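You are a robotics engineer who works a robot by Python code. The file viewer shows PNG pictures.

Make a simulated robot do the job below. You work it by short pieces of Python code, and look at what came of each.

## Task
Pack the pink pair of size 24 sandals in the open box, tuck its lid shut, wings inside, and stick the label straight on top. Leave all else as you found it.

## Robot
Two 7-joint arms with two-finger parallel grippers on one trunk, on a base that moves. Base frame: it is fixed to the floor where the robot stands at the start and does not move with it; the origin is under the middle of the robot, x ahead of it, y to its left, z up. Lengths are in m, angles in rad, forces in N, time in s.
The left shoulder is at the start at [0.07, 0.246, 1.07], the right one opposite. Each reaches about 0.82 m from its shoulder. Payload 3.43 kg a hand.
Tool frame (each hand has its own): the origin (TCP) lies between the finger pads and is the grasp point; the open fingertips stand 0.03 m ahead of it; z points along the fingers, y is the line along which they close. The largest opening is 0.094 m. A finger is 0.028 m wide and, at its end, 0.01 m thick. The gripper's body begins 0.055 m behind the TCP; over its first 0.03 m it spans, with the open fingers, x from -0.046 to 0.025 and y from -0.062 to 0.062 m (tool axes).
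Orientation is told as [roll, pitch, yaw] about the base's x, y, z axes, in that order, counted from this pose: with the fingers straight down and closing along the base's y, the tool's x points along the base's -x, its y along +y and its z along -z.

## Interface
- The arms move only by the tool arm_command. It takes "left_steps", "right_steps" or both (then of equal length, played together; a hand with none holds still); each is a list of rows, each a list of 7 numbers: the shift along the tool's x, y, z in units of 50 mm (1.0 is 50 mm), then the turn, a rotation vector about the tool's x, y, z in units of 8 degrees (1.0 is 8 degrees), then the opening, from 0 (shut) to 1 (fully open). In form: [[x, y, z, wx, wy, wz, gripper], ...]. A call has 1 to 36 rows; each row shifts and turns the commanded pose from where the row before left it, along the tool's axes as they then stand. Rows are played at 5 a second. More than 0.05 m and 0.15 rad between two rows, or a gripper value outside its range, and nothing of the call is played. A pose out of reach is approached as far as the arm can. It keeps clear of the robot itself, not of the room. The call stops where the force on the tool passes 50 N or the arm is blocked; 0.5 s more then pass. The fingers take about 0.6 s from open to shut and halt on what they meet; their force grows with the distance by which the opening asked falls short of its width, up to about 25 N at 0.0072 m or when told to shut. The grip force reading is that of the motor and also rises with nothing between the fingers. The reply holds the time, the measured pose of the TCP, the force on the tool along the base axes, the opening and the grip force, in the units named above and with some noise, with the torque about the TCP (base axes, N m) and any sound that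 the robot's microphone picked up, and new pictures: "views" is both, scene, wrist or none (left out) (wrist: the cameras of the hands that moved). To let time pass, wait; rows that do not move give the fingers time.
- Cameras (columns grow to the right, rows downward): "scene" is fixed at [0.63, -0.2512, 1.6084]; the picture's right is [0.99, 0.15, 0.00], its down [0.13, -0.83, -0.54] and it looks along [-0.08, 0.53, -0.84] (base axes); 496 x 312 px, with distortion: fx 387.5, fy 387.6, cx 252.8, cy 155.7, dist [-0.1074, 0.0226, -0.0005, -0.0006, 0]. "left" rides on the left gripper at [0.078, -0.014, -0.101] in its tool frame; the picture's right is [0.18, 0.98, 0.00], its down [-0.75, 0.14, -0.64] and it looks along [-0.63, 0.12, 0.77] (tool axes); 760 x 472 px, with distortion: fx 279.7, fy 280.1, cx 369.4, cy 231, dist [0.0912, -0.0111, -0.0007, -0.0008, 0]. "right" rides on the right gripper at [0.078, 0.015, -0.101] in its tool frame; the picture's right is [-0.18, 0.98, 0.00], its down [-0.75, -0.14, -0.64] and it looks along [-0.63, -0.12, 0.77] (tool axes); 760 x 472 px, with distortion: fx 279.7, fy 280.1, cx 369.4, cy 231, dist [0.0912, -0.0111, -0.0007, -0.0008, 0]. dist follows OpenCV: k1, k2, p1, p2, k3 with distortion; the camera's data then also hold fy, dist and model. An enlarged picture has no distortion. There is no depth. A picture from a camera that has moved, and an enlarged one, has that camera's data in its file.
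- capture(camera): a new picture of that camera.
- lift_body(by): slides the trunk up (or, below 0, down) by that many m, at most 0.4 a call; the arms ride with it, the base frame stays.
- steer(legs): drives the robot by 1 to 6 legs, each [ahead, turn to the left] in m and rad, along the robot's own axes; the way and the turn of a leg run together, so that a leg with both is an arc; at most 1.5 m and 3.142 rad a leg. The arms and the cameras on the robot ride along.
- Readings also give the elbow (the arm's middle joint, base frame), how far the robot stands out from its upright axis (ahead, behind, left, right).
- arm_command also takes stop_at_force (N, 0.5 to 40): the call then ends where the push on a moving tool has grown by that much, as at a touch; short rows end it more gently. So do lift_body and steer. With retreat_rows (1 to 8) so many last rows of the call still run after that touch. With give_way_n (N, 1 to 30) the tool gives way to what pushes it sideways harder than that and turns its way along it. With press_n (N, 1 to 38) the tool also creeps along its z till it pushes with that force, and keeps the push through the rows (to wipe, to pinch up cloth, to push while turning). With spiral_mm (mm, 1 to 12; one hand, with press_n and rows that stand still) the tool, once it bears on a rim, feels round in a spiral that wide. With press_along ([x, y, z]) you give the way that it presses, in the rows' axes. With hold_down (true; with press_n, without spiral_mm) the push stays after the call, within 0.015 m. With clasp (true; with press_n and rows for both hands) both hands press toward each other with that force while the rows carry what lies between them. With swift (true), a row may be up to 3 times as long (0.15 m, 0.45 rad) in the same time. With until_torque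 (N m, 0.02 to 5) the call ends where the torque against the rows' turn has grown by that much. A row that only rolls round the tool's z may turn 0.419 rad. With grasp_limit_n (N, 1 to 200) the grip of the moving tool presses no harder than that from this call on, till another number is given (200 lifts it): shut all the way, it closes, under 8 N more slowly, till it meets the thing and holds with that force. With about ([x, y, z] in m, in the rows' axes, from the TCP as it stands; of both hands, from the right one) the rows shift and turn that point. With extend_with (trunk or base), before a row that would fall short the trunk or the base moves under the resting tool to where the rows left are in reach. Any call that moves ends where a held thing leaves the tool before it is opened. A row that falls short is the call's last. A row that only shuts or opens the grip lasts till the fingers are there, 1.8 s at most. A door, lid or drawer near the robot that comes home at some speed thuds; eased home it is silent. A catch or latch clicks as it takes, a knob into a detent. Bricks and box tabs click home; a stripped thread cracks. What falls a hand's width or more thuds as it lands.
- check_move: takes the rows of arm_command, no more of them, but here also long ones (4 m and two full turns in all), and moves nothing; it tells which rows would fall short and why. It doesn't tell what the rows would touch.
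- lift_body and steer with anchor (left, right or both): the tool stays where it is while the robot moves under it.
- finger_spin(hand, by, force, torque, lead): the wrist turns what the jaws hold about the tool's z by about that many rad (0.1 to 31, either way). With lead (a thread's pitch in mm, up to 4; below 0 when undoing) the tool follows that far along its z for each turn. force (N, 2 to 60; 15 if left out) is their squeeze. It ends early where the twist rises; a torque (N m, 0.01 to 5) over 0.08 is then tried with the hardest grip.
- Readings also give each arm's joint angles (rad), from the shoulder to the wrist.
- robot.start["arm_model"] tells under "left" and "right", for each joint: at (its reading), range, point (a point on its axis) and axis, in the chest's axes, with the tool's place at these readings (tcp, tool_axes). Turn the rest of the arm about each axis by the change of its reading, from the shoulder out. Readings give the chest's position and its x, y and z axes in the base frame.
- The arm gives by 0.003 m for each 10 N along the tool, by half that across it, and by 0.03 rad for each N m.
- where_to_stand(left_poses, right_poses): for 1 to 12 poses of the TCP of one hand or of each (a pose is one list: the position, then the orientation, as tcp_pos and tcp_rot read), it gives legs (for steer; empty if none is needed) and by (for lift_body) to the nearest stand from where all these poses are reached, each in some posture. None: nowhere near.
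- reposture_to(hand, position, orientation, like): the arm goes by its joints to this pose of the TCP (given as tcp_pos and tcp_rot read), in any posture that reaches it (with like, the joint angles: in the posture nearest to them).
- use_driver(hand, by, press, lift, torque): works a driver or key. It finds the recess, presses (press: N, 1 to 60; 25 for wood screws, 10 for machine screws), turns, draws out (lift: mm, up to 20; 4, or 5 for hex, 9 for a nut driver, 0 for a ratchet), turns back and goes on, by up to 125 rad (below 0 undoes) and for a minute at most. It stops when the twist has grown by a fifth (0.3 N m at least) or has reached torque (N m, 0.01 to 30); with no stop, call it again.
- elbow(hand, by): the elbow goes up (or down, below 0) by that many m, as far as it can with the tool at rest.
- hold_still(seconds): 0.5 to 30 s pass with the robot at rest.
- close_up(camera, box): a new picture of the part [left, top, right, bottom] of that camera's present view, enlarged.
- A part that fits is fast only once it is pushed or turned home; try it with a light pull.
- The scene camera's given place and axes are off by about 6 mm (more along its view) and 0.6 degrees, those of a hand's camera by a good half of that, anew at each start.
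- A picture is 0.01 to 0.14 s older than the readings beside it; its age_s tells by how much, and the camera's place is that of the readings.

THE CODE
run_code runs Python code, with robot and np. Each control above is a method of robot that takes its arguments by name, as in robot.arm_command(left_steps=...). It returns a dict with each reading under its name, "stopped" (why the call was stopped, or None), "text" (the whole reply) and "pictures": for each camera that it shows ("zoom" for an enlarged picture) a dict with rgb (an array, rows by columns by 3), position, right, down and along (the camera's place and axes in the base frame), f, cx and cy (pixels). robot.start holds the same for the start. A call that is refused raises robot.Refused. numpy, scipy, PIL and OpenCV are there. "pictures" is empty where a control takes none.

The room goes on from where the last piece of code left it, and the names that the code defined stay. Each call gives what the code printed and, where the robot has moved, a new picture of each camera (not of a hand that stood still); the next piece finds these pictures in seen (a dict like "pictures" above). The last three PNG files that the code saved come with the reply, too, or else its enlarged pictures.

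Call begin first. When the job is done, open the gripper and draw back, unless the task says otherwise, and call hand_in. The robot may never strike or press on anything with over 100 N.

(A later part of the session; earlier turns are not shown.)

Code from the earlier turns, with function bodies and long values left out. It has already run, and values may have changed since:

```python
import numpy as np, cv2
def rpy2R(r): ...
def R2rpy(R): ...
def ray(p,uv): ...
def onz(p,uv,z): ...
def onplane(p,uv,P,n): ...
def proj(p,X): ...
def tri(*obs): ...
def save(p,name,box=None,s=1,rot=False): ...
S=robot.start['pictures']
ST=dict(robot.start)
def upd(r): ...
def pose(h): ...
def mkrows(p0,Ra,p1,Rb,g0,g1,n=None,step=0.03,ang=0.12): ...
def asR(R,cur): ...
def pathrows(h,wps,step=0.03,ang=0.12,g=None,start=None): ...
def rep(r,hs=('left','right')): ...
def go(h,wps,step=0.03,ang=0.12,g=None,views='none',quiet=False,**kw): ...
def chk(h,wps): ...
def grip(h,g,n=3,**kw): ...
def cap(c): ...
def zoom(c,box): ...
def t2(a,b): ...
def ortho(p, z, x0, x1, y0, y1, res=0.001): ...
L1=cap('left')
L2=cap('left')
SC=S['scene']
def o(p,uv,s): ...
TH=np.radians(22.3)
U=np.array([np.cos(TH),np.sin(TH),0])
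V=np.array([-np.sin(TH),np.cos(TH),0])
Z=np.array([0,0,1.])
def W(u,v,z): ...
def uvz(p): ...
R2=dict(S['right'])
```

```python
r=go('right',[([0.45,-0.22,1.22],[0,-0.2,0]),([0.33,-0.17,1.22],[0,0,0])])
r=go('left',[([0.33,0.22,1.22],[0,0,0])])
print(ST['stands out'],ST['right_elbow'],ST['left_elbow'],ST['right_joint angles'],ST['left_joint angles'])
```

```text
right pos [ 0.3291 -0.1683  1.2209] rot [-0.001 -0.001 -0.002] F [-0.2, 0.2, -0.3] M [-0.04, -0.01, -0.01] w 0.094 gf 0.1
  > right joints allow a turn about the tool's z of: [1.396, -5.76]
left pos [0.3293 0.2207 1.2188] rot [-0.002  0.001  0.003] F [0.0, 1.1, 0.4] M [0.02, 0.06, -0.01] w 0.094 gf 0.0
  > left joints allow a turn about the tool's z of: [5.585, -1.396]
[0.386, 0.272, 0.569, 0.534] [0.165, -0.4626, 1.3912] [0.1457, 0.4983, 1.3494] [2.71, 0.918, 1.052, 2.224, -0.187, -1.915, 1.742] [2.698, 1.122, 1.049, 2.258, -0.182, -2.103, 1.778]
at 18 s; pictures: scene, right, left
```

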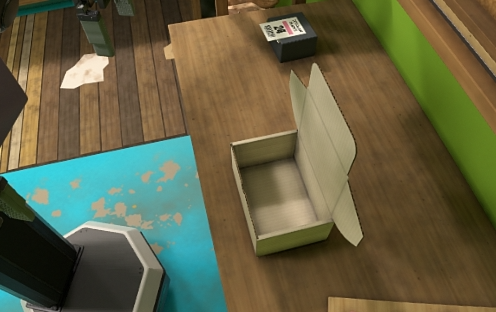

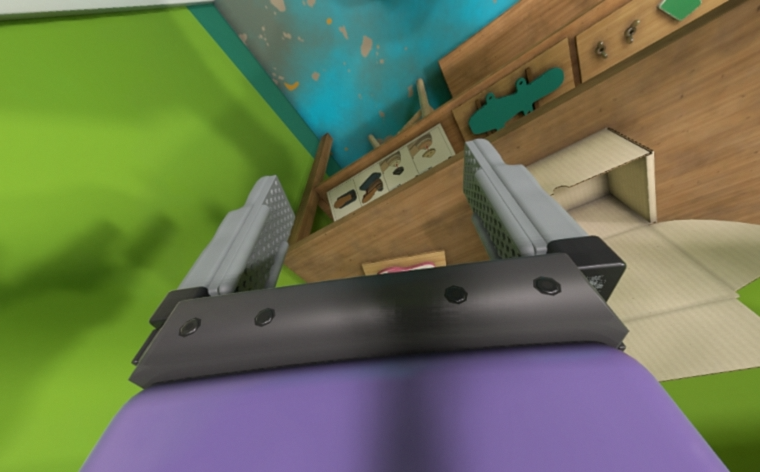

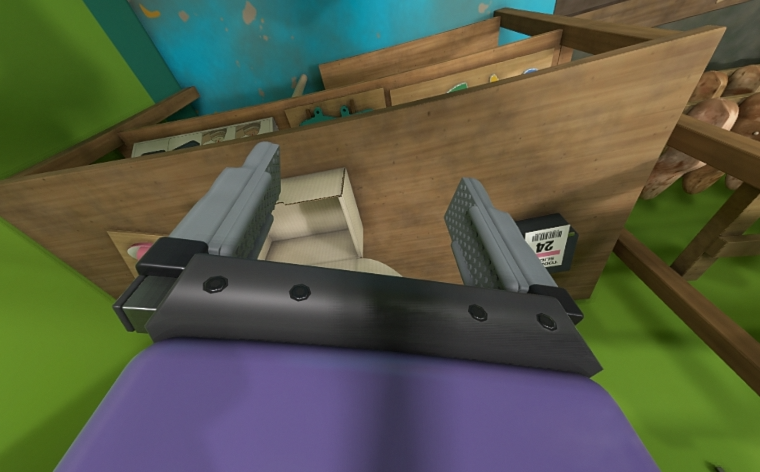

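```python
r=upd(robot.elbow(hand='right',by=0.15));print(r['text'])
r=upd(robot.elbow(hand='left',by=0.15));print(ST['stands out'],ST['right_elbow'],ST['left_elbow'])
chk('right',[([0.33,-0.2,1.22],[-0.6,0,0])])
```

```text
time_s: 19.3
left_tcp_pos: [0.3294, 0.2203, 1.2188]
left_tcp_rot: [-0.002, 0.003, 0.006]
left_force: [0.9, 0.2, 1.3]
left_moment: [-0.02, -0.01, -0.03]
left_grip_width: 0.094
left_grasp_force: 0.2
left_joint angles: [2.695, 1.124, 1.047, 2.26, -0.185, -2.1, 1.777]
left_elbow: [0.145, 0.4956, 1.348]
right_tcp_pos: [0.3294, -0.1685, 1.2206]
right_tcp_rot: [-0.001, 0.002, -0.002]
right_force: [0.9, -0.7, -0.8]
right_moment: [0.03, -0.01, -0.01]
right_grip_width: 0.094
right_grasp_force: 0.1
right_joint angles: [2.929, 0.815, 0.822, 2.225, -0.152, -1.763, 1.555]
right_elbow: [0.1318, -0.4391, 1.4235]
right hand out of reach, approached as far as the arm can: row 1
trunk travel left (down, up): [-0.8, 0.04]
robot x, y, heading: [0.0035, 0.0008, -0.0]
stands out: [0.387, 0.272, 0.568, 0.519]
chest position: [0.0013, 0.0002, 1.2204]
chest axes: [[1.0, 0.0, -0.0003], [0.0, 1.0, 0.0002], [0.0003, -0.0002, 1.0]]
[0.386, 0.272, 0.559, 0.518] [0.1318, -0.4391, 1.4235] [0.1217, 0.483, 1.3845]
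every row is in reach
at 20 s; pictures: scene
```

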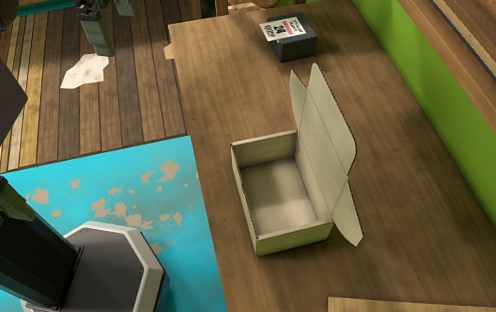

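```python
r=go('right',[([0.35,-0.10,1.14],[0,0,0])])
r=upd(robot.elbow(hand='right',by=0.15))
r=go('left',[([0.40,0.27,1.14],[0,0,0])])
r=upd(robot.elbow(hand='left',by=0.15));print(ST['stands out'],ST['right_elbow'],ST['left_elbow'],ST['right_joint angles'],ST['left_joint angles'])
r=go('right',[([0.35,-0.10,1.14],[-0.7,0,0])])
PW=cap('right');print(ST['stands out'])
save(PW,'a.png',s=1.5)
r=go('right',[([0.35,-0.10,1.14],[0,0,0])])
print(ST['stands out'],ST['right_elbow'])
```

```text
right pos [ 0.3491 -0.0999  1.1416] rot [0.    0.001 0.005] F [1.1, 0.0, 0.1] M [0.01, -0.01, -0.03] w 0.094 gf 0.1
  > right joints allow a turn about the tool's z of: [1.745, -5.76]
left pos [0.3991 0.2696 1.1398] rot [ 0.005 -0.001 -0.006] F [-0.1, 0.3, 1.3] M [0.0, 0.01, 0.02] w 0.094 gf 0.1
  > left joints allow a turn about the tool's z of: [4.712, -1.745]
[0.457, 0.272, 0.542, 0.397] [0.1528, -0.325, 1.4861] [0.1353, 0.4614, 1.4023] [2.923, 0.34, 0.663, 2.217, -0.152, -1.187, 1.22] [2.948, 0.873, 0.372, 2.162, -0.482, -1.543, 1.152]
right pos [ 0.352  -0.1025  1.1387] rot [-0.698  0.002  0.   ] F [0.3, -0.9, 0.1] M [0.0, 0.01, 0.0] w 0.094 gf 0.1
  > right joints allow a turn about the tool's z of: [1.571, -5.76]
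[0.457, 0.272, 0.541, 0.311]
right pos [ 0.3494 -0.099   1.1386] rot [-0.001 -0.001  0.002] F [0.2, -0.4, 0.3] M [0.04, -0.02, 0.02] w 0.094 gf 0.0
  > right joints allow a turn about the tool's z of: [1.745, -5.76]
[0.457, 0.272, 0.542, 0.45] [0.1984, -0.3742, 1.4475]
at 30 s; pictures: scene, right, left, a.png
```

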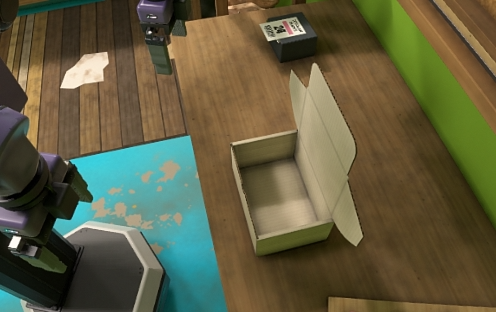

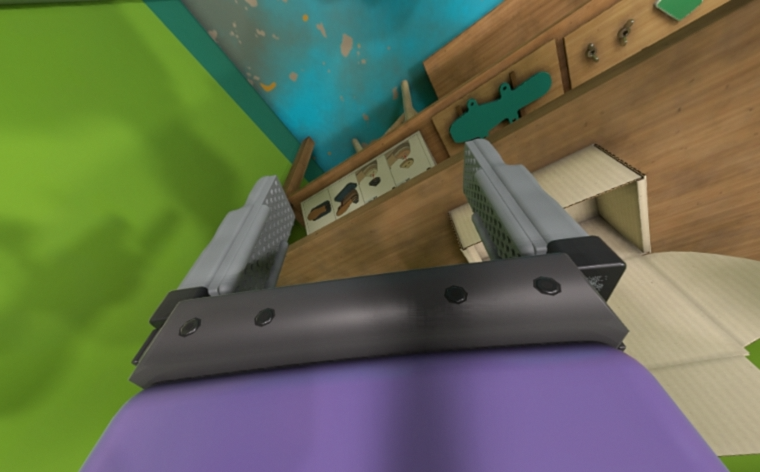

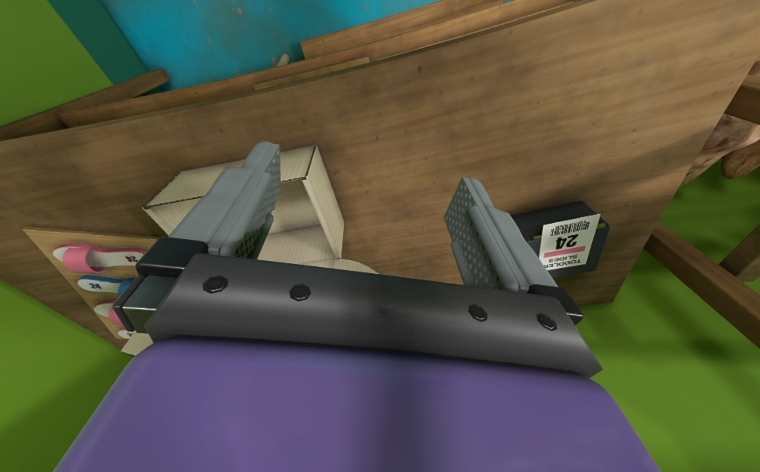

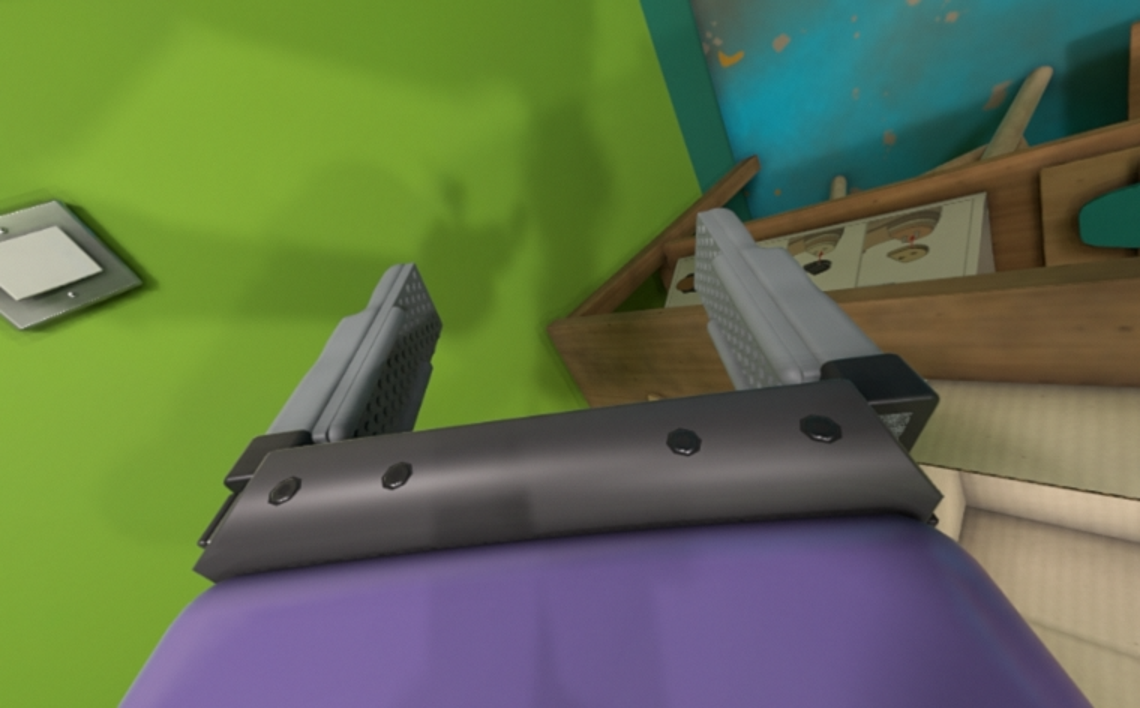

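```python
print('switch',uvz(onplane(PW,(40,175),W(0,-0.72,0),V)))
print('baseboard',uvz(onz(PW,(463,5),0)),uvz(onz(PW,(500,143),0)),'table corner',uvz(onz(PW,(366,219),0.82)))
r=go('right',[([0.35,-0.08,1.14],[-0.4,0,0])])
r=upd(robot.elbow(hand='right',by=0.15));print(ST['stands out'],ST['right_elbow'])
def drive_to(x,y,hd,back=False):
    x0,y0,h0=ST['robot x, y, heading']
    a=np.arctan2(y-y0,x-x0);d=np.hypot(x-x0,y-y0)
    if back: a+=np.pi;d=-d
    w=lambda t:float((t+np.pi)%(2*np.pi)-np.pi)
    legs=[[0,w(a-h0)],[float(d),0],[0,w(hd-a)]]
    print(legs)
    r=upd(robot.steer(legs=legs));rep(r);print(ST['robot x, y, heading']);return r
if ST['stands out'][3]<0.37:
    t=W(0.17,-0.21,0)
    r=drive_to(t[0],t[1],1.0)
```

```text
switch [ 0.1315 -0.72    1.2333]
baseboard [ 0.1232 -0.7312  0.    ] [ 0.6379 -0.7359  0.    ] table corner [ 0.4789 -0.703   0.82  ]
right pos [ 0.3505 -0.0804  1.1412] rot [-0.4    0.    -0.003] F [-0.3, -0.3, -0.6] M [-0.04, -0.02, -0.01] w 0.094 gf 0.1
  > right joints allow a turn about the tool's z of: [1.571, -5.934]
[0.457, 0.272, 0.541, 0.314] [0.1702, -0.2267, 1.4935]
[[0, -0.5099745715692352], [0.2675102769438943, 0], [0, 1.5099745715692352]]
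left pos [0.2372 0.3487 1.1399] rot [ 0.005 -0.001  0.963] F [-0.3, 0.4, 0.4] M [0.03, 0.0, -0.01] w 0.094 gf 0.0
right pos [0.498  0.1105 1.1401] rot [-0.4   -0.001  0.964] F [0.4, -0.2, 0.3] M [0.01, -0.02, -0.01] w 0.094 gf 0.0
[0.2342, -0.1324, 0.97]
at 39 s; pictures: scene, right, left
```

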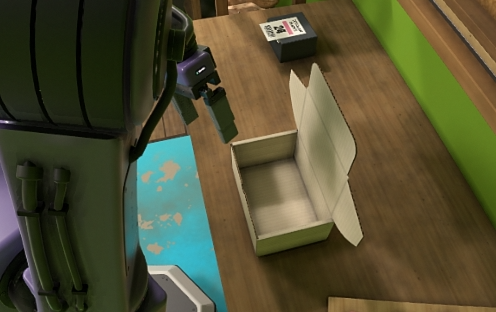

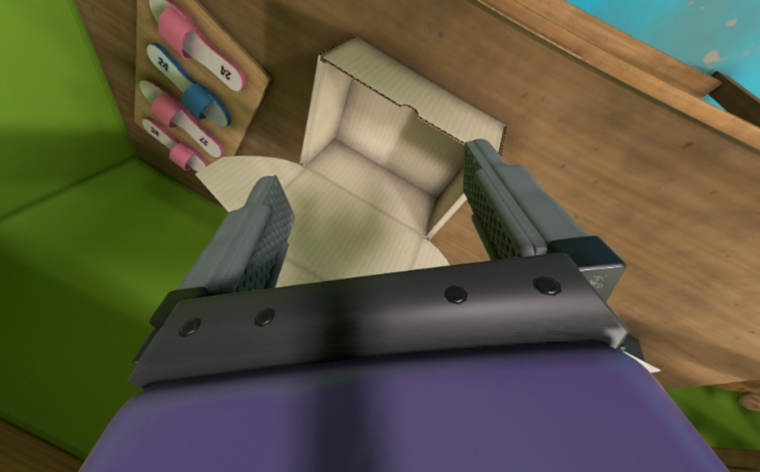

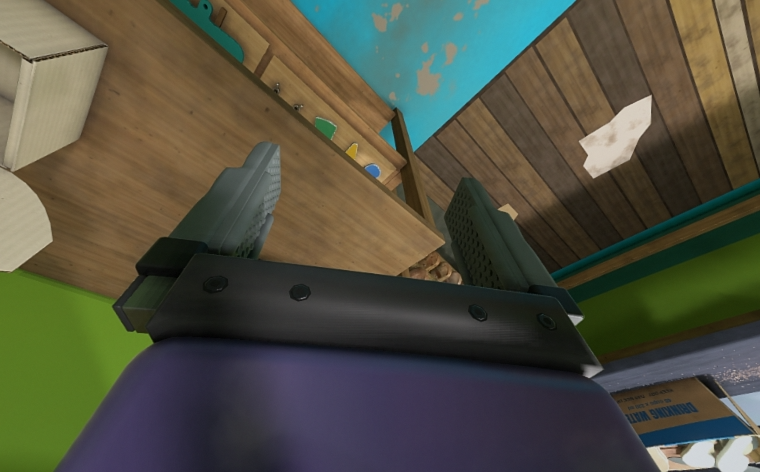

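```python
p=seen['right']
BOX=dict(FR=[0.5983,0.0005,0.9215],FL=[0.5132,0.2085,0.921],BL=[0.6517,0.2638,0.9228],BR=[0.7396,0.0604,0.9202])
print(proj(p,list(BOX.values())))
print(proj(p,[[0.8032,-0.1162,0.84],[0.8992,-0.2072,0.8385],[1.0879,-0.1993,0.8389]]))
chk('right',[(W(0.58,-0.15,1.12),[0,0,0.5]),(W(0.60,-0.42,1.08),[0,-0.25,0.1]),([0.79,-0.19,1.0],[0,-0.25,0])])
chk('right',[(W(0.58,-0.15,1.12),[0,0,0.5]),(W(0.60,-0.42,1.08),[0,-0.25,0.1]),([0.79,-0.19,1.0],[0,-0.25,0]),([1.085,-0.125,1.0],[0,-0.25,0]),([1.085,-0.125,0.87],[0,-0.25,0])])
```

```text
[[319.8586  54.1811]
 [498.0285 162.3304]
 [427.8298 237.7056]
 [301.3051 163.0215]]
[[226.8233  73.105 ]
 [165.56    64.592 ]
 [156.6308 131.0537]]
right hand would fall short: row 5, 6, 7, 8 (row 5: joint 1, 4 at its end (1 is at the shoulder); short by 0.066 m and 0.105 rad; another posture of the arm reaches the last pose; with extend_with the robot looks for a place from which the rows are in reach)
right hand would fall short: row 5, 6, 7, 8 (row 5: joint 1, 4 at its end (1 is at the shoulder); short by 0.066 m and 0.105 rad; another posture of the arm reaches the last pose; with extend_with the robot looks for a place from which the rows are in reach)
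at 39 s; pictures: scene
```

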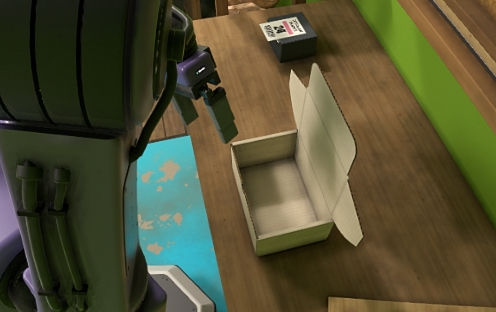

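```python
wp=[(W(0.55,-0.10,1.21),[0,0,0.6]),(W(0.72,-0.25,1.22),[0,-0.2,0.3]),(W(0.74,-0.46,1.15),[0,-0.25,0]),([0.80,-0.19,1.02],[0,-0.25,0])]
chk('right',wp)
chk('right',wp+[([0.80,-0.19,0.87],[0,-0.25,0])])
chk('right',wp+[([1.085,-0.125,1.0],[0,-0.25,0]),([1.085,-0.125,0.87],[0,-0.25,0])])
```

```text
every row is in reach
every row is in reach
every row is in reach
at 39 s; pictures: scene
```

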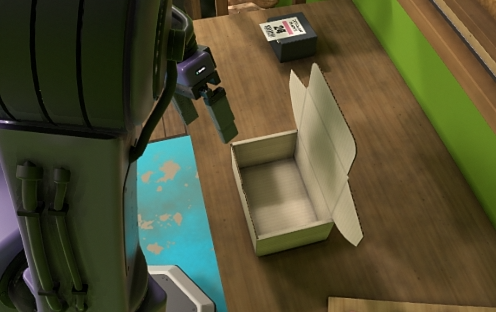

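```python
r=go('right',wp[:3]+[([0.80,-0.19,1.0],[0,-0.22,0])])
print(ST['right_elbow'],ST['right_joint angles'],ST['stands out'])
A1=cap('right')
```

```text
right pos [ 0.8028 -0.1919  1.0017] rot [ 0.001 -0.223 -0.001] F [0.5, -0.3, -0.2] M [-0.02, -0.01, -0.04] w 0.094 gf 0.1
  > right joints allow a turn about the tool's z of: [1.222, -4.887]
[0.5768, -0.4541, 1.0827] [2.267, 2.386, 1.042, 2.389, -1.312, -2.251, 1.796] [0.457, 0.272, 0.541, 0.551]
at 45 s; pictures: scene, right
```

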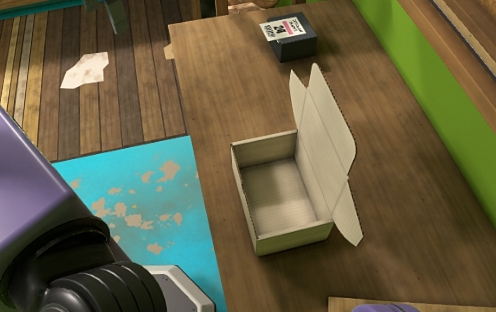

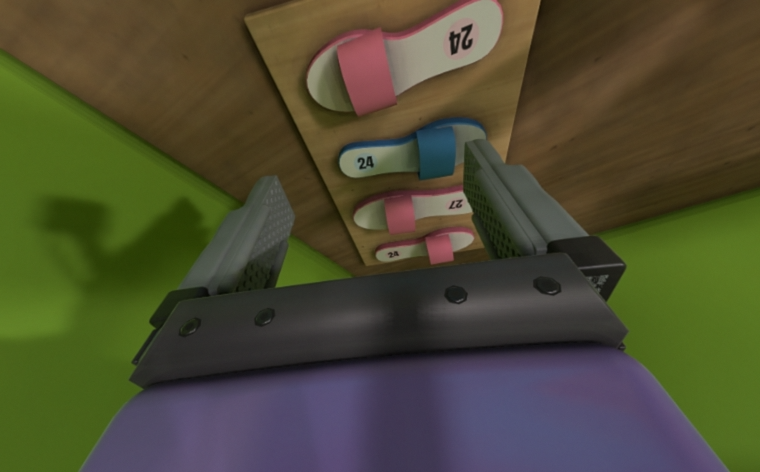

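```python
zA1=zoom('right',[280,0,520,150])
r=go('right',[([0.82,-0.27,0.98],[0.45,-0.15,0])])
print(uvz(ST['right_elbow']),ST['right_joint angles'])
A2=cap('right')
zA2=zoom('right',[250,0,550,190])
save(zA1,'a.png',s=1.5);save(zA2,'b.png',s=1.5)
```

```text
right pos [ 0.8194 -0.27    0.9797] rot [ 0.446 -0.149  0.003] F [0.9, 0.3, 0.7] M [-0.01, -0.01, -0.01] w 0.094 gf 0.1
  > right joints allow a turn about the tool's z of: [4.014, -3.665]
[ 0.2709 -0.6571  1.2022] [1.627, 2.557, 1.332, 2.14, -1.033, -1.267, 0.771]
at 47 s; pictures: scene, right, a.png, b.png
```

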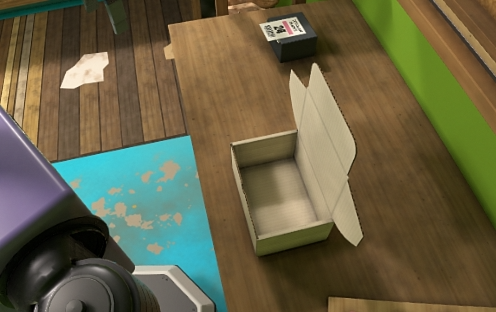

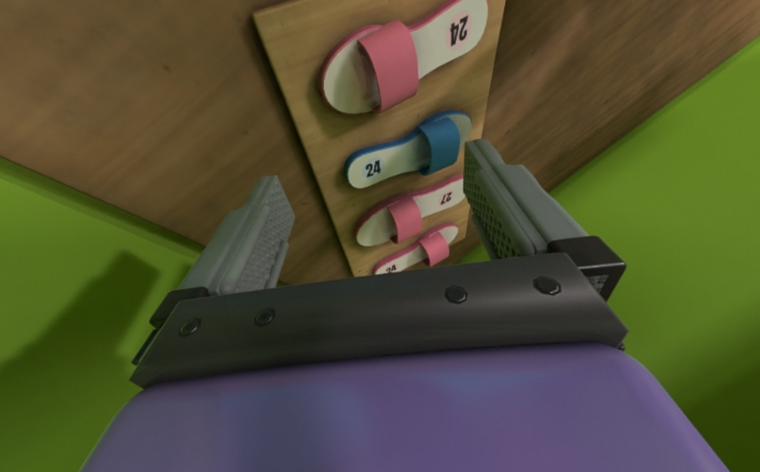

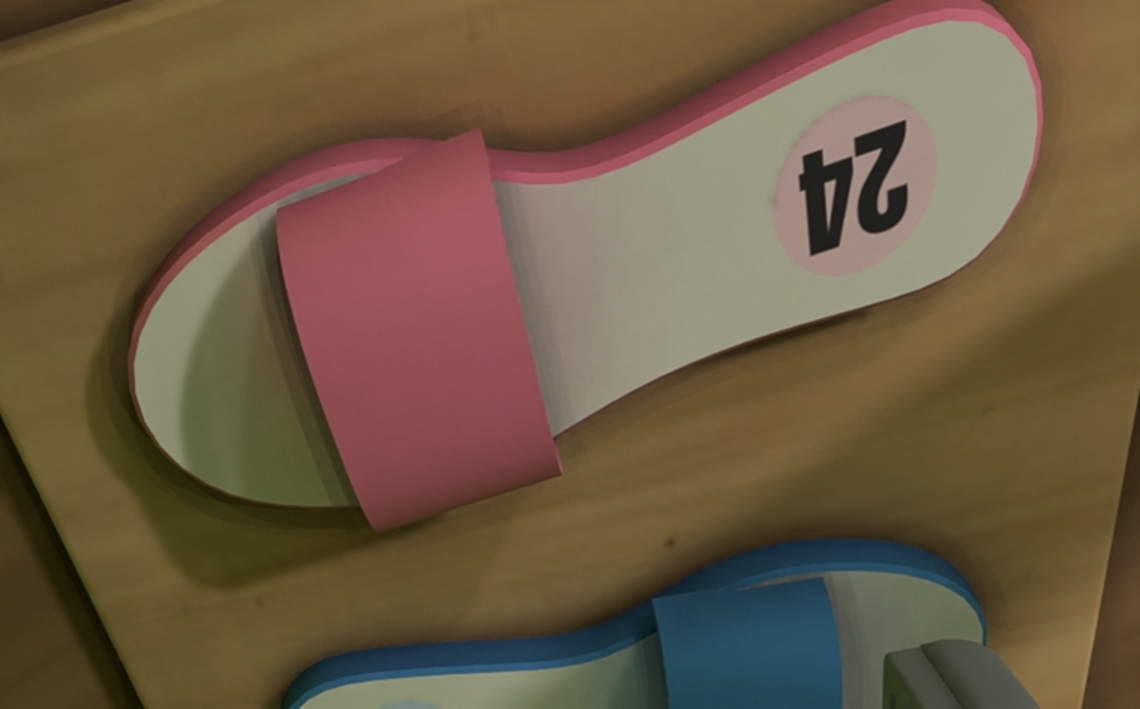

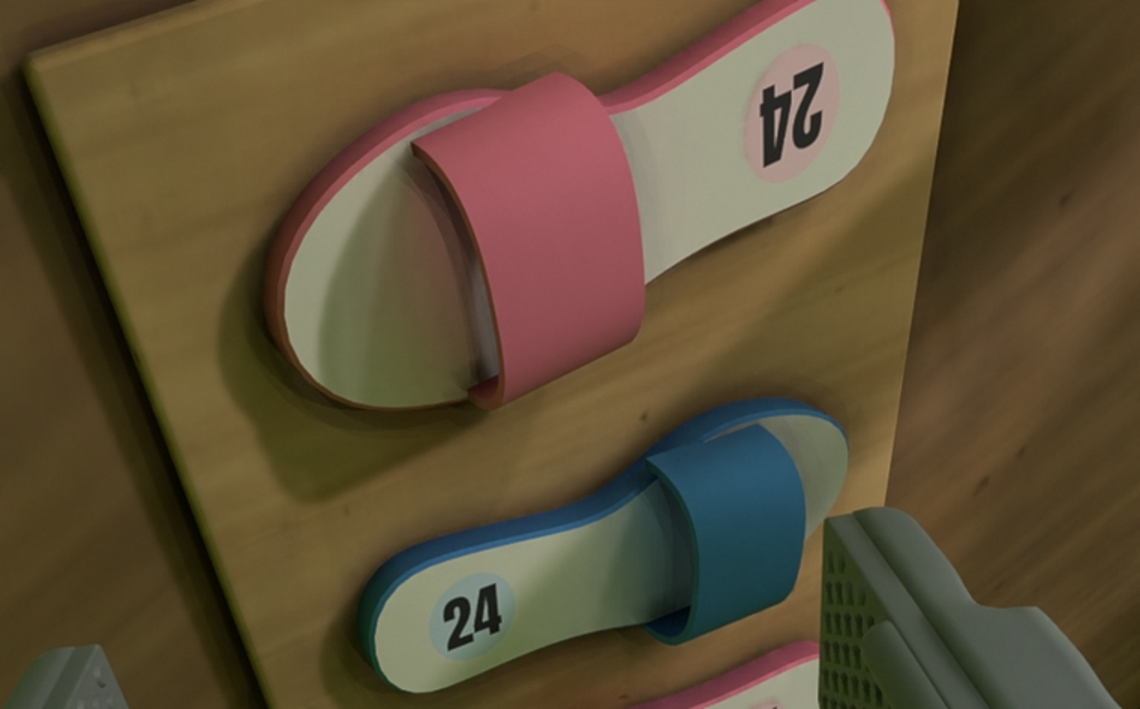

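```python
def t2(a,b): return tri(o(zA1,a,1.5),o(zA2,b,1.5))
a=t2((277,210),(412,145));print('toe near foot',a)
b=t2((481,128),(558,72));print('heel near foot',b)
print('24 corner',t2((905,121),(823,63)),t2((812,255),(764,166)))
print('blue strap',t2((653,598),(646,459)), 'knot',t2((670,543),(645,415)))
print('toe tip',onz(zA1,np.array((133,360))/1.5,0.841),'heel tip',onz(zA1,np.array((1036,85))/1.5,0.841))
# curve matching of the strap edges
def curve_match(c1,c2):
    c2=np.array(c2,float);t=np.linspace(0,len(c2)-1,300);c2=np.stack([np.interp(t,range(len(c2)),c2[:,i]) for i in(0,1)],1)
    for p in c1:
        best=min((t2(p,q) for q in c2),key=lambda x:x[1][0]);print(p,best)
curve_match([(282,250),(297,320),(318,390),(345,465),(368,515)],[(412,145),(435,160),(455,190),(472,225),(486,275),(497,325),(504,375),(502,400)])
curve_match([(494,185),(510,260),(528,335),(547,410),(558,460)],[(558,72),(580,80),(600,103),(620,142),(633,190),(642,250),(645,300),(638,335)])
```

```text
toe near foot (array([ 0.7884, -0.2057,  0.8421]), [0.0006, 0.0006])
heel near foot (array([ 0.7839, -0.1725,  0.8404]), [0.0009, 0.0009])
24 corner (array([ 0.7948, -0.1086,  0.8422]), [0.0009, 0.0009]) (array([ 0.8114, -0.1219,  0.842 ]), [0.001, 0.001])
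blue strap (array([ 0.872 , -0.1504,  0.8394]), [0.0007, 0.0007]) knot (array([ 0.865 , -0.1456,  0.8317]), [0.0011, 0.0011])
toe tip [ 0.807 -0.236  0.841] heel tip [ 0.7953 -0.0887  0.841 ]
(282, 250) (array([ 0.7906, -0.205 ,  0.8535]), [0.0, 0.0])
(297, 320) (array([ 0.7976, -0.2043,  0.8617]), [0.0, 0.0])
(318, 390) (array([ 0.8072, -0.2034,  0.8643]), [0.0001, 0.0001])
(345, 465) (array([ 0.8201, -0.202 ,  0.8644]), [0.0, 0.0])
(368, 515) (array([ 0.8317, -0.2006,  0.8605]), [0.0, 0.0])
(494, 185) (array([ 0.7874, -0.1718,  0.8557]), [0.0, 0.0])
(510, 260) (array([ 0.7954, -0.1709,  0.862 ]), [0.0, 0.0])
(528, 335) (array([ 0.8055, -0.1697,  0.8643]), [0.0001, 0.0001])
(547, 410) (array([ 0.8178, -0.1681,  0.8642]), [0.0, 0.0])
(558, 460) (array([ 0.8285, -0.1671,  0.8604]), [0.0, 0.0])
at 47 s; pictures: none, as the robot has not moved
```

```python
RA=rpy2R([0,0,0.105]);tipA=np.array([0.8135,-0.186,0.848])
def tcp_for(tip,R): return np.array(tip)-R[:,2]*0.03
chk('right',[(tcp_for(tipA,RA)+Z*0.05,RA),(tcp_for(tipA,RA),RA)])
r=go('right',[(tcp_for(tipA,RA)+Z*0.04,RA)],g=0.65)
print(uvz(ST['right_elbow']),ST['right_joint angles'])
```

```text
every row is in reach
right pos [ 0.8113 -0.1833  0.9185] rot [0.005 0.    0.101] F [1.2, -0.5, -0.5] M [-0.01, -0.02, -0.01] w 0.0608 gf 0.1
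  > right joints allow a turn about the tool's z of: [1.571, -4.363]
[ 0.4307 -0.6613  1.2364] [1.374, 2.004, 1.358, 2.131, -1.307, -1.41, 1.412]
at 49 s; pictures: scene, right
```

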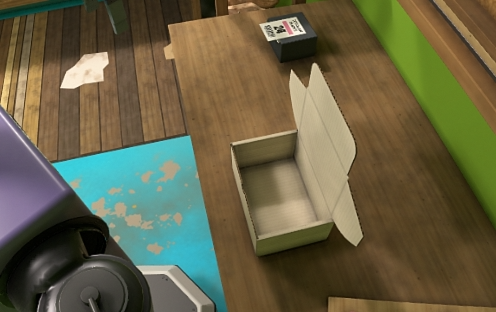

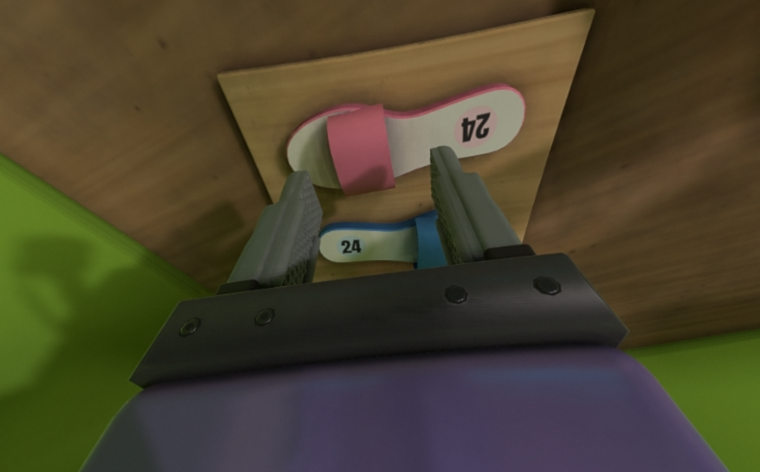

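```python
p=seen['right']
print([onz(p,uv,0.864) for uv in[(333,160),(390,152)]])
r=go('right',[(tcp_for(tipA,RA),RA)],step=0.01,stop_at_force=5)
zoom('right',[250,80,550,270])
r=grip('right',0.0,n=1,grasp_limit_n=15)
r=grip('right',0.0,n=3)
```

```text
[array([ 0.8063, -0.2045,  0.864 ]), array([ 0.8041, -0.1706,  0.864 ])]
right pos [ 0.8143 -0.188   0.8771] rot [-0.002  0.001  0.11 ] F [-0.8, -0.6, -0.1] M [0.02, 0.02, 0.01] w 0.0608 gf 0.1
  > right joints allow a turn about the tool's z of: [1.571, -4.363]
right pos [ 0.8146 -0.1879  0.8773] rot [-0.002  0.002  0.11 ] F [0.4, 0.3, -0.3] M [0.02, 0.0, 0.01] w 0.0339 gf 14.8
  > right joints allow a turn about the tool's z of: [1.571, -4.363]
right pos [ 0.8145 -0.1878  0.8773] rot [-0.002  0.002  0.11 ] F [0.3, 0.6, -0.3] M [0.0, -0.01, -0.02] w 0.0339 gf 14.9
  > right joints allow a turn about the tool's z of: [1.571, -4.363]
at 54 s; pictures: scene, right, 060_zoom.png
```

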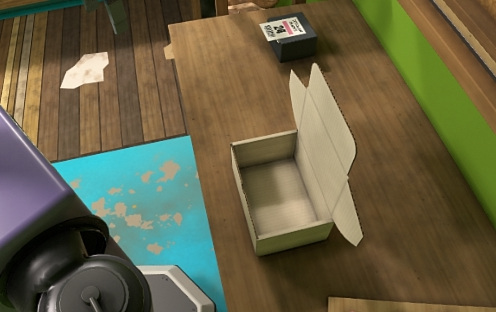

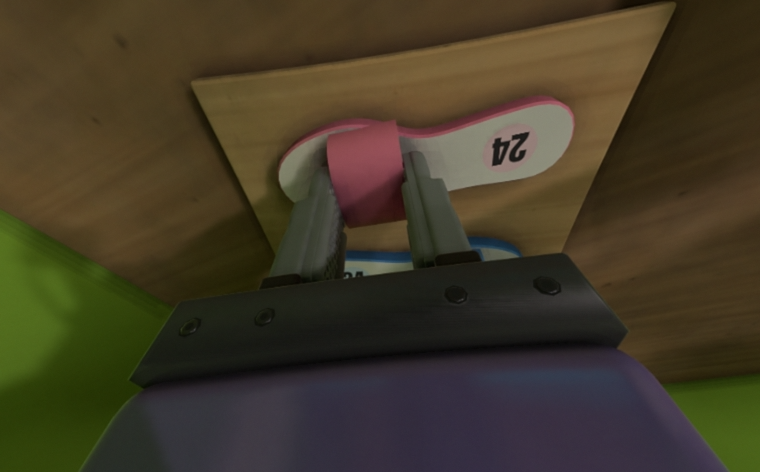

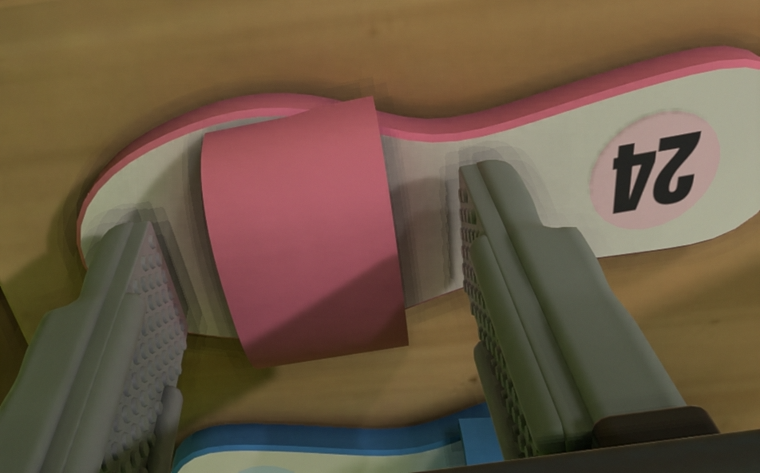

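```python
GA=pose('right');GApic=seen['right']
r=go('right',[(GA[0]+Z*0.10,GA[1])],step=0.02)
RB0=rpy2R([0,0,TH])
vc=-0.114
wp=[(W(0.605,-0.46,0.98),RB0),(W(0.60,vc-0.024,0.98),RB0)]
chk('right',wp+[(W(0.60,vc-0.024,0.873),RB0)])
print({k:uvz(v) for k,v in BOX.items()})
```

```text
right pos [ 0.8147 -0.1859  0.9767] rot [-0.002  0.001  0.11 ] F [-0.4, 0.3, 0.7] M [-0.03, 0.0, 0.0] w 0.0339 gf 14.7
  > right joints allow a turn about the tool's z of: [1.571, -4.538]
right hand would fall short: row 2 (row 2: joint 4 at its end (1 is at the shoulder); short by 0.01 m and 0.0 rad; another posture of the arm reaches the last pose; with extend_with the robot looks for a place from which the rows are in reach)
{'FR': array([ 0.5537, -0.2266,  0.9215]), 'FL': array([ 0.5539, -0.0018,  0.921 ]), 'BL': array([ 0.7031, -0.0032,  0.9228]), 'BR': array([ 0.7072, -0.2248,  0.9202])}
at 55 s; pictures: scene, right
```

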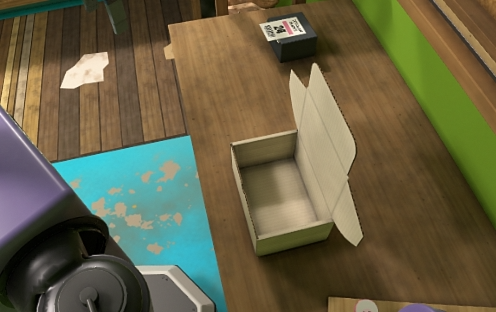

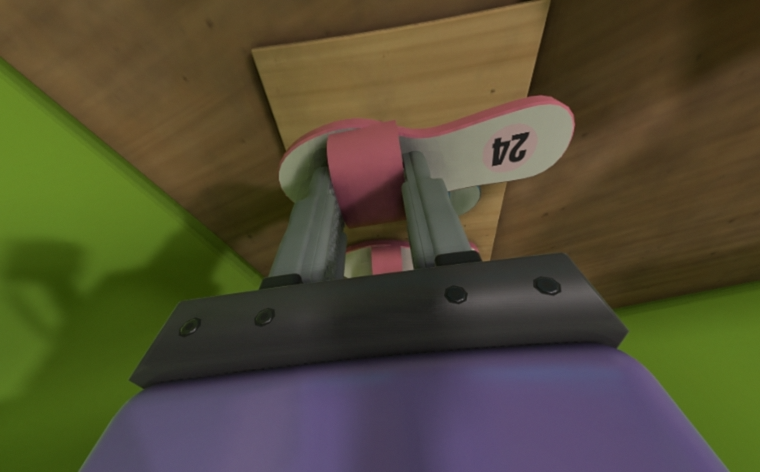

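```python
wp=[(W(0.625,-0.47,0.98),RB0),(W(0.622,-0.30,0.98),RB0),(W(0.60,vc-0.024,0.98),RB0)]
c=chk('right',wp+[(W(0.60,vc-0.024,0.873),RB0)])
if 'every row' in c['text']:
    r=go('right',wp,step=0.02)
    print(uvz(ST['right_elbow']),ST['right_joint angles'],uvz(ST['right_tcp_pos']))
```

```text
every row is in reach
right pos [0.6085 0.1    0.9807] rot [0.003 0.003 0.386] F [0.6, 0.2, -1.0] M [-0.05, 0.0, 0.01] w 0.0339 gf 14.7
  > right joints allow a turn about the tool's z of: [0.698, -5.76]
[ 0.6338 -0.4723  1.196 ] [1.415, 1.004, 1.581, 2.171, -1.127, -1.834, 2.332] [ 0.6009 -0.1384  0.9807]
at 60 s; pictures: scene, right
```

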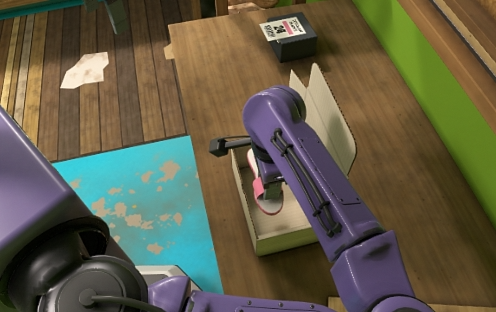

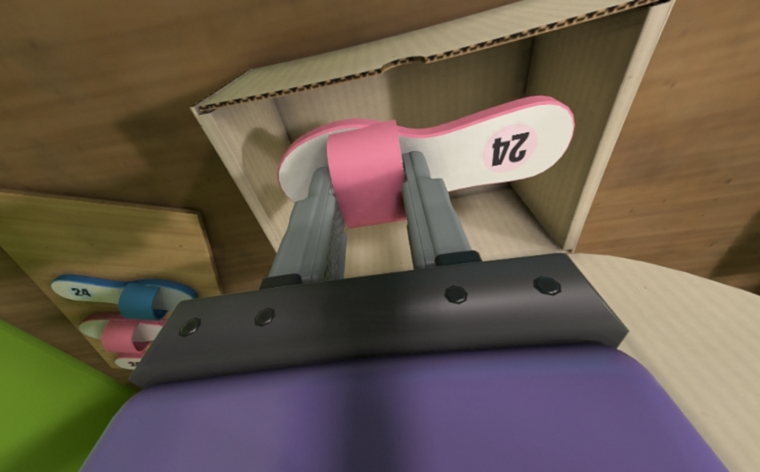

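```python
p=seen['right']
print('rim',[uvz(onz(p,uv,0.921)) for uv in[(193,107),(672,1),(572,252),(210,113),(655,8)]])
print('sandal',[uvz(onz(p,uv,0.945)) for uv in[(280,178),(573,118),(540,104),(345,127),(510,180)]])
r=go('right',[(W(0.60,vc-0.024,0.90),RB0)],step=0.012,stop_at_force=4)
if not r['stopped']:
    r=go('right',[(W(0.60,vc-0.024,0.865),RB0)],step=0.003,stop_at_force=3)
print(uvz(ST['right_elbow']),uvz(ST['right_tcp_pos']))
```

```text
rim [array([ 0.5549, -0.2239,  0.921 ]), array([0.5574, 0.0001, 0.921 ]), array([0.7063, 0.0009, 0.921 ]), array([ 0.559, -0.217,  0.921]), array([ 0.5582, -0.0055,  0.921 ])]
sandal [array([ 0.5906, -0.1853,  0.945 ]), array([ 0.588 , -0.0395,  0.945 ]), array([ 0.5783, -0.0551,  0.945 ]), array([ 0.5703, -0.1438,  0.945 ]), array([ 0.6157, -0.0624,  0.945 ])]
right pos [0.6057 0.1    0.8979] rot [-0.001 -0.003  0.397] F [0.3, -0.6, -0.6] M [-0.01, 0.01, 0.0] w 0.0339 gf 14.4
  > right joints allow a turn about the tool's z of: [0.698, -5.236]
right pos [0.6079 0.098  0.8724] rot [-0.003 -0.001  0.385] F [0.1, 0.2, 2.1] M [-0.02, 0.02, -0.02] w 0.0339 gf 14.7
STOPPED: stopped in row 11 (right hand): the force on the tool changed by as much as was asked; the commanded pose now lies on the row's line, as far along as the tool got
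  > right joints allow a turn about the tool's z of: [0.698, -5.236]
  > stopped in row 11 (right hand): the force on the tool changed by as much as was asked; the commanded pose now lies on the row's line, as far along as the tool got
[ 0.6285 -0.4603  1.15  ] [ 0.5996 -0.14    0.8724]
at 67 s; pictures: scene, right
```

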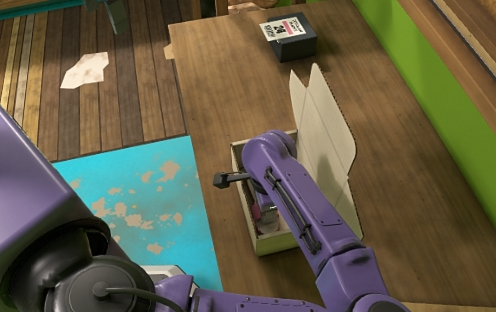

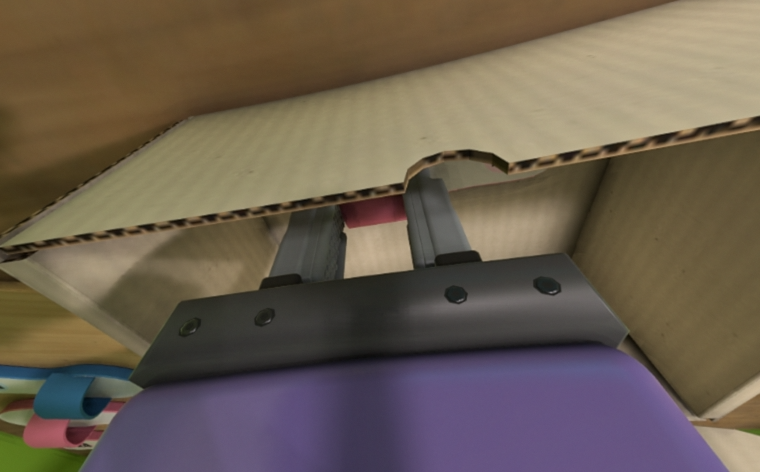

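```python
r=grip('right',0.58,n=4)
r=go('right',[(W(0.60,vc-0.024,0.98),RB0)],step=0.02)
IN1=cap('right');save(IN1,'a.png')
wp=[(W(0.622,-0.30,0.98),RB0),(W(0.64,-0.47,0.98),RB0),([0.90,-0.17,0.99],[0,-0.22,0.05]),([1.06,-0.125,0.97],[0,-0.22,0.05])]
c=chk('right',wp+[([1.08,-0.125,0.877],[0,-0.22,0.05])])
if 'every row' in c['text']:
    r=go('right',wp,step=0.025)
    print(uvz(ST['right_elbow']),ST['right_joint angles'],uvz(ST['right_tcp_pos']))
```

```text
right pos [0.6079 0.098  0.8723] rot [-0.003 -0.002  0.385] F [-0.6, 0.4, 0.0] M [0.0, -0.03, 0.0] w 0.0548 gf 0.0
  > right joints allow a turn about the tool's z of: [0.698, -5.236]
right pos [0.6076 0.1001 0.9821] rot [0.001 0.006 0.387] F [-0.3, 0.4, 0.0] M [0.01, 0.02, 0.04] w 0.0548 gf 0.1
  > right joints allow a turn about the tool's z of: [0.698, -5.76]
every row is in reach
right pos [ 1.0624 -0.1207  0.9683] rot [-0.003 -0.225  0.053] F [0.3, -0.1, -0.6] M [-0.04, 0.01, 0.01] w 0.0548 gf 0.1
  > right joints allow a turn about the tool's z of: [1.92, -4.014]
[ 0.5744 -0.5775  1.2091] [1.491, 1.41, 1.466, 1.152, -1.237, -1.449, 1.107] [ 0.9371 -0.5148  0.9683]
at 77 s; pictures: scene, right, a.png
```

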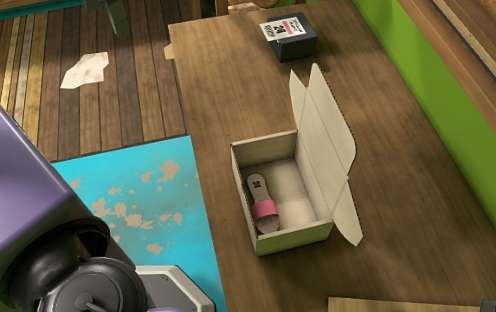

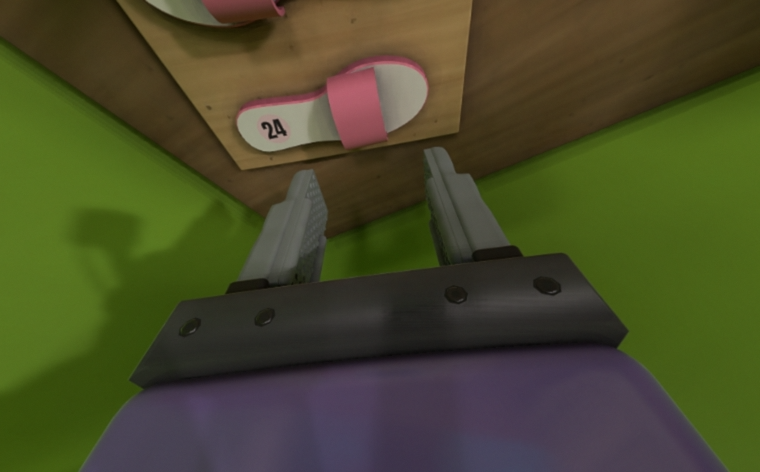

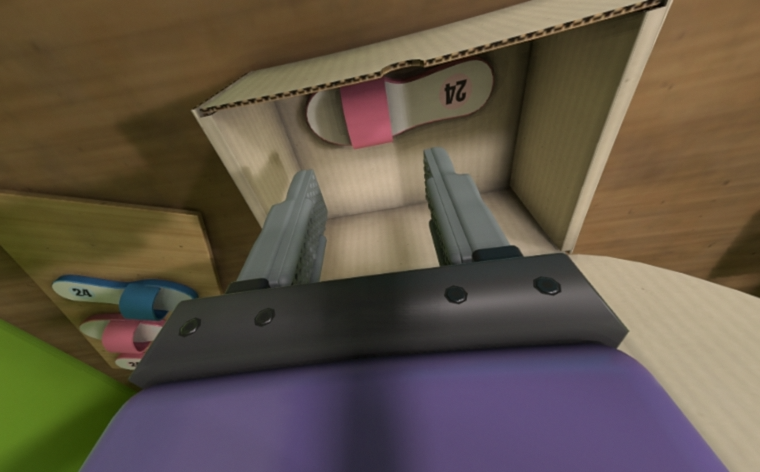

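```python
zB=zoom('right',[215,30,455,180])
save(zB,'a.png',s=1.5)
save(ortho(zB,0.842,1.02,1.15,-0.27,-0.04,0.00025),'b.png')
save(ortho(IN1,0.837,0.53,0.76,-0.02,0.28,0.0004),'c.png')
```

```text
at 77 s; pictures: a.png, b.png, c.png
```

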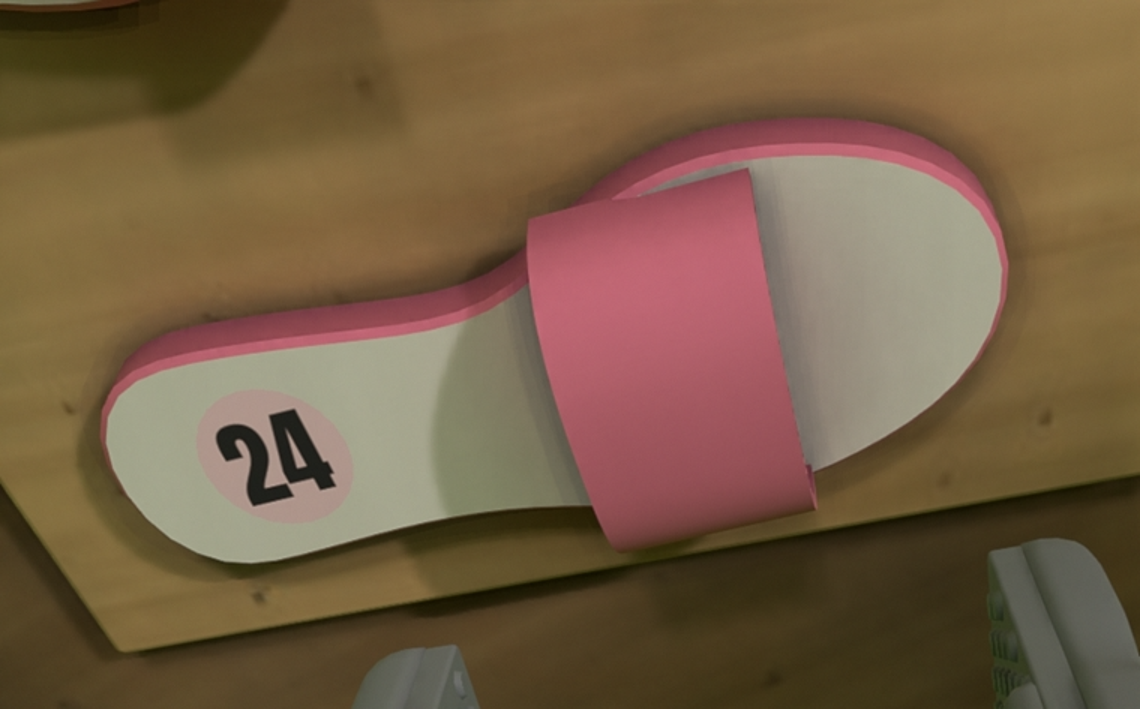

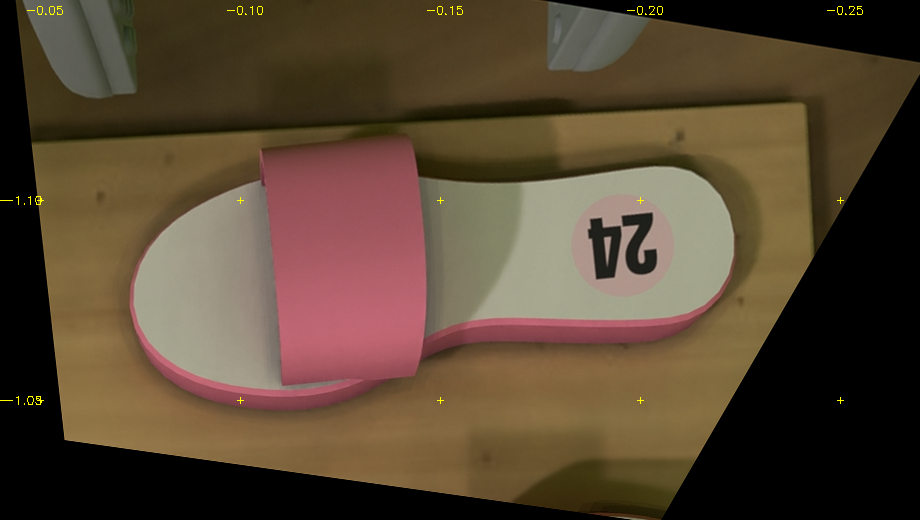

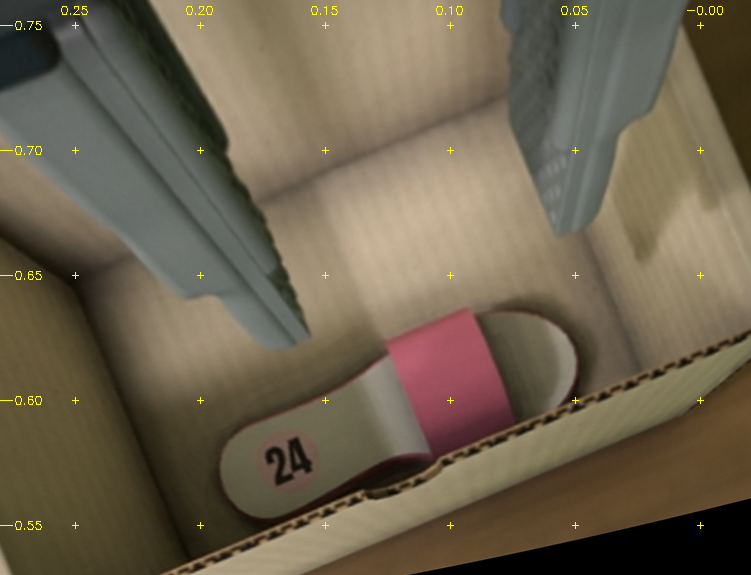

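```python
RBg=rpy2R([0,-0.22,0.09]);tipB=np.array([1.0845,-0.125,0.849])
r=go('right',[(tcp_for(tipB,RBg)+Z*0.035,RBg)],g=0.62,step=0.02)
r=go('right',[(tcp_for(tipB,RBg),RBg)],step=0.01,stop_at_force=5)
zoom('right',[170,80,470,270])
r=grip('right',0.0,n=1,grasp_limit_n=15)
r=grip('right',0.0,n=3)
GB=pose('right')
```

```text
right pos [ 1.0785 -0.1258  0.912 ] rot [ 0.002 -0.219  0.09 ] F [-0.6, 0.6, 0.6] M [-0.03, 0.03, -0.01] w 0.0587 gf 0.1
  > right joints allow a turn about the tool's z of: [2.094, -3.84]
right pos [ 1.079 -0.127  0.88 ] rot [ 0.002 -0.219  0.088] F [-0.1, 0.2, 0.2] M [-0.01, 0.02, 0.01] w 0.0587 gf 0.0
  > right joints allow a turn about the tool's z of: [2.094, -3.84]
right pos [ 1.0786 -0.127   0.8795] rot [ 0.004 -0.219  0.088] F [0.5, -0.7, 1.0] M [0.06, -0.02, 0.0] w 0.0338 gf 14.9
  > right joints allow a turn about the tool's z of: [2.094, -3.84]
right pos [ 1.0787 -0.127   0.8795] rot [ 0.004 -0.219  0.088] F [-0.2, -0.1, -0.7] M [0.01, 0.0, 0.0] w 0.0337 gf 14.7
  > right joints allow a turn about the tool's z of: [2.094, -3.84]
at 82 s; pictures: scene, right, 082_zoom.png
```

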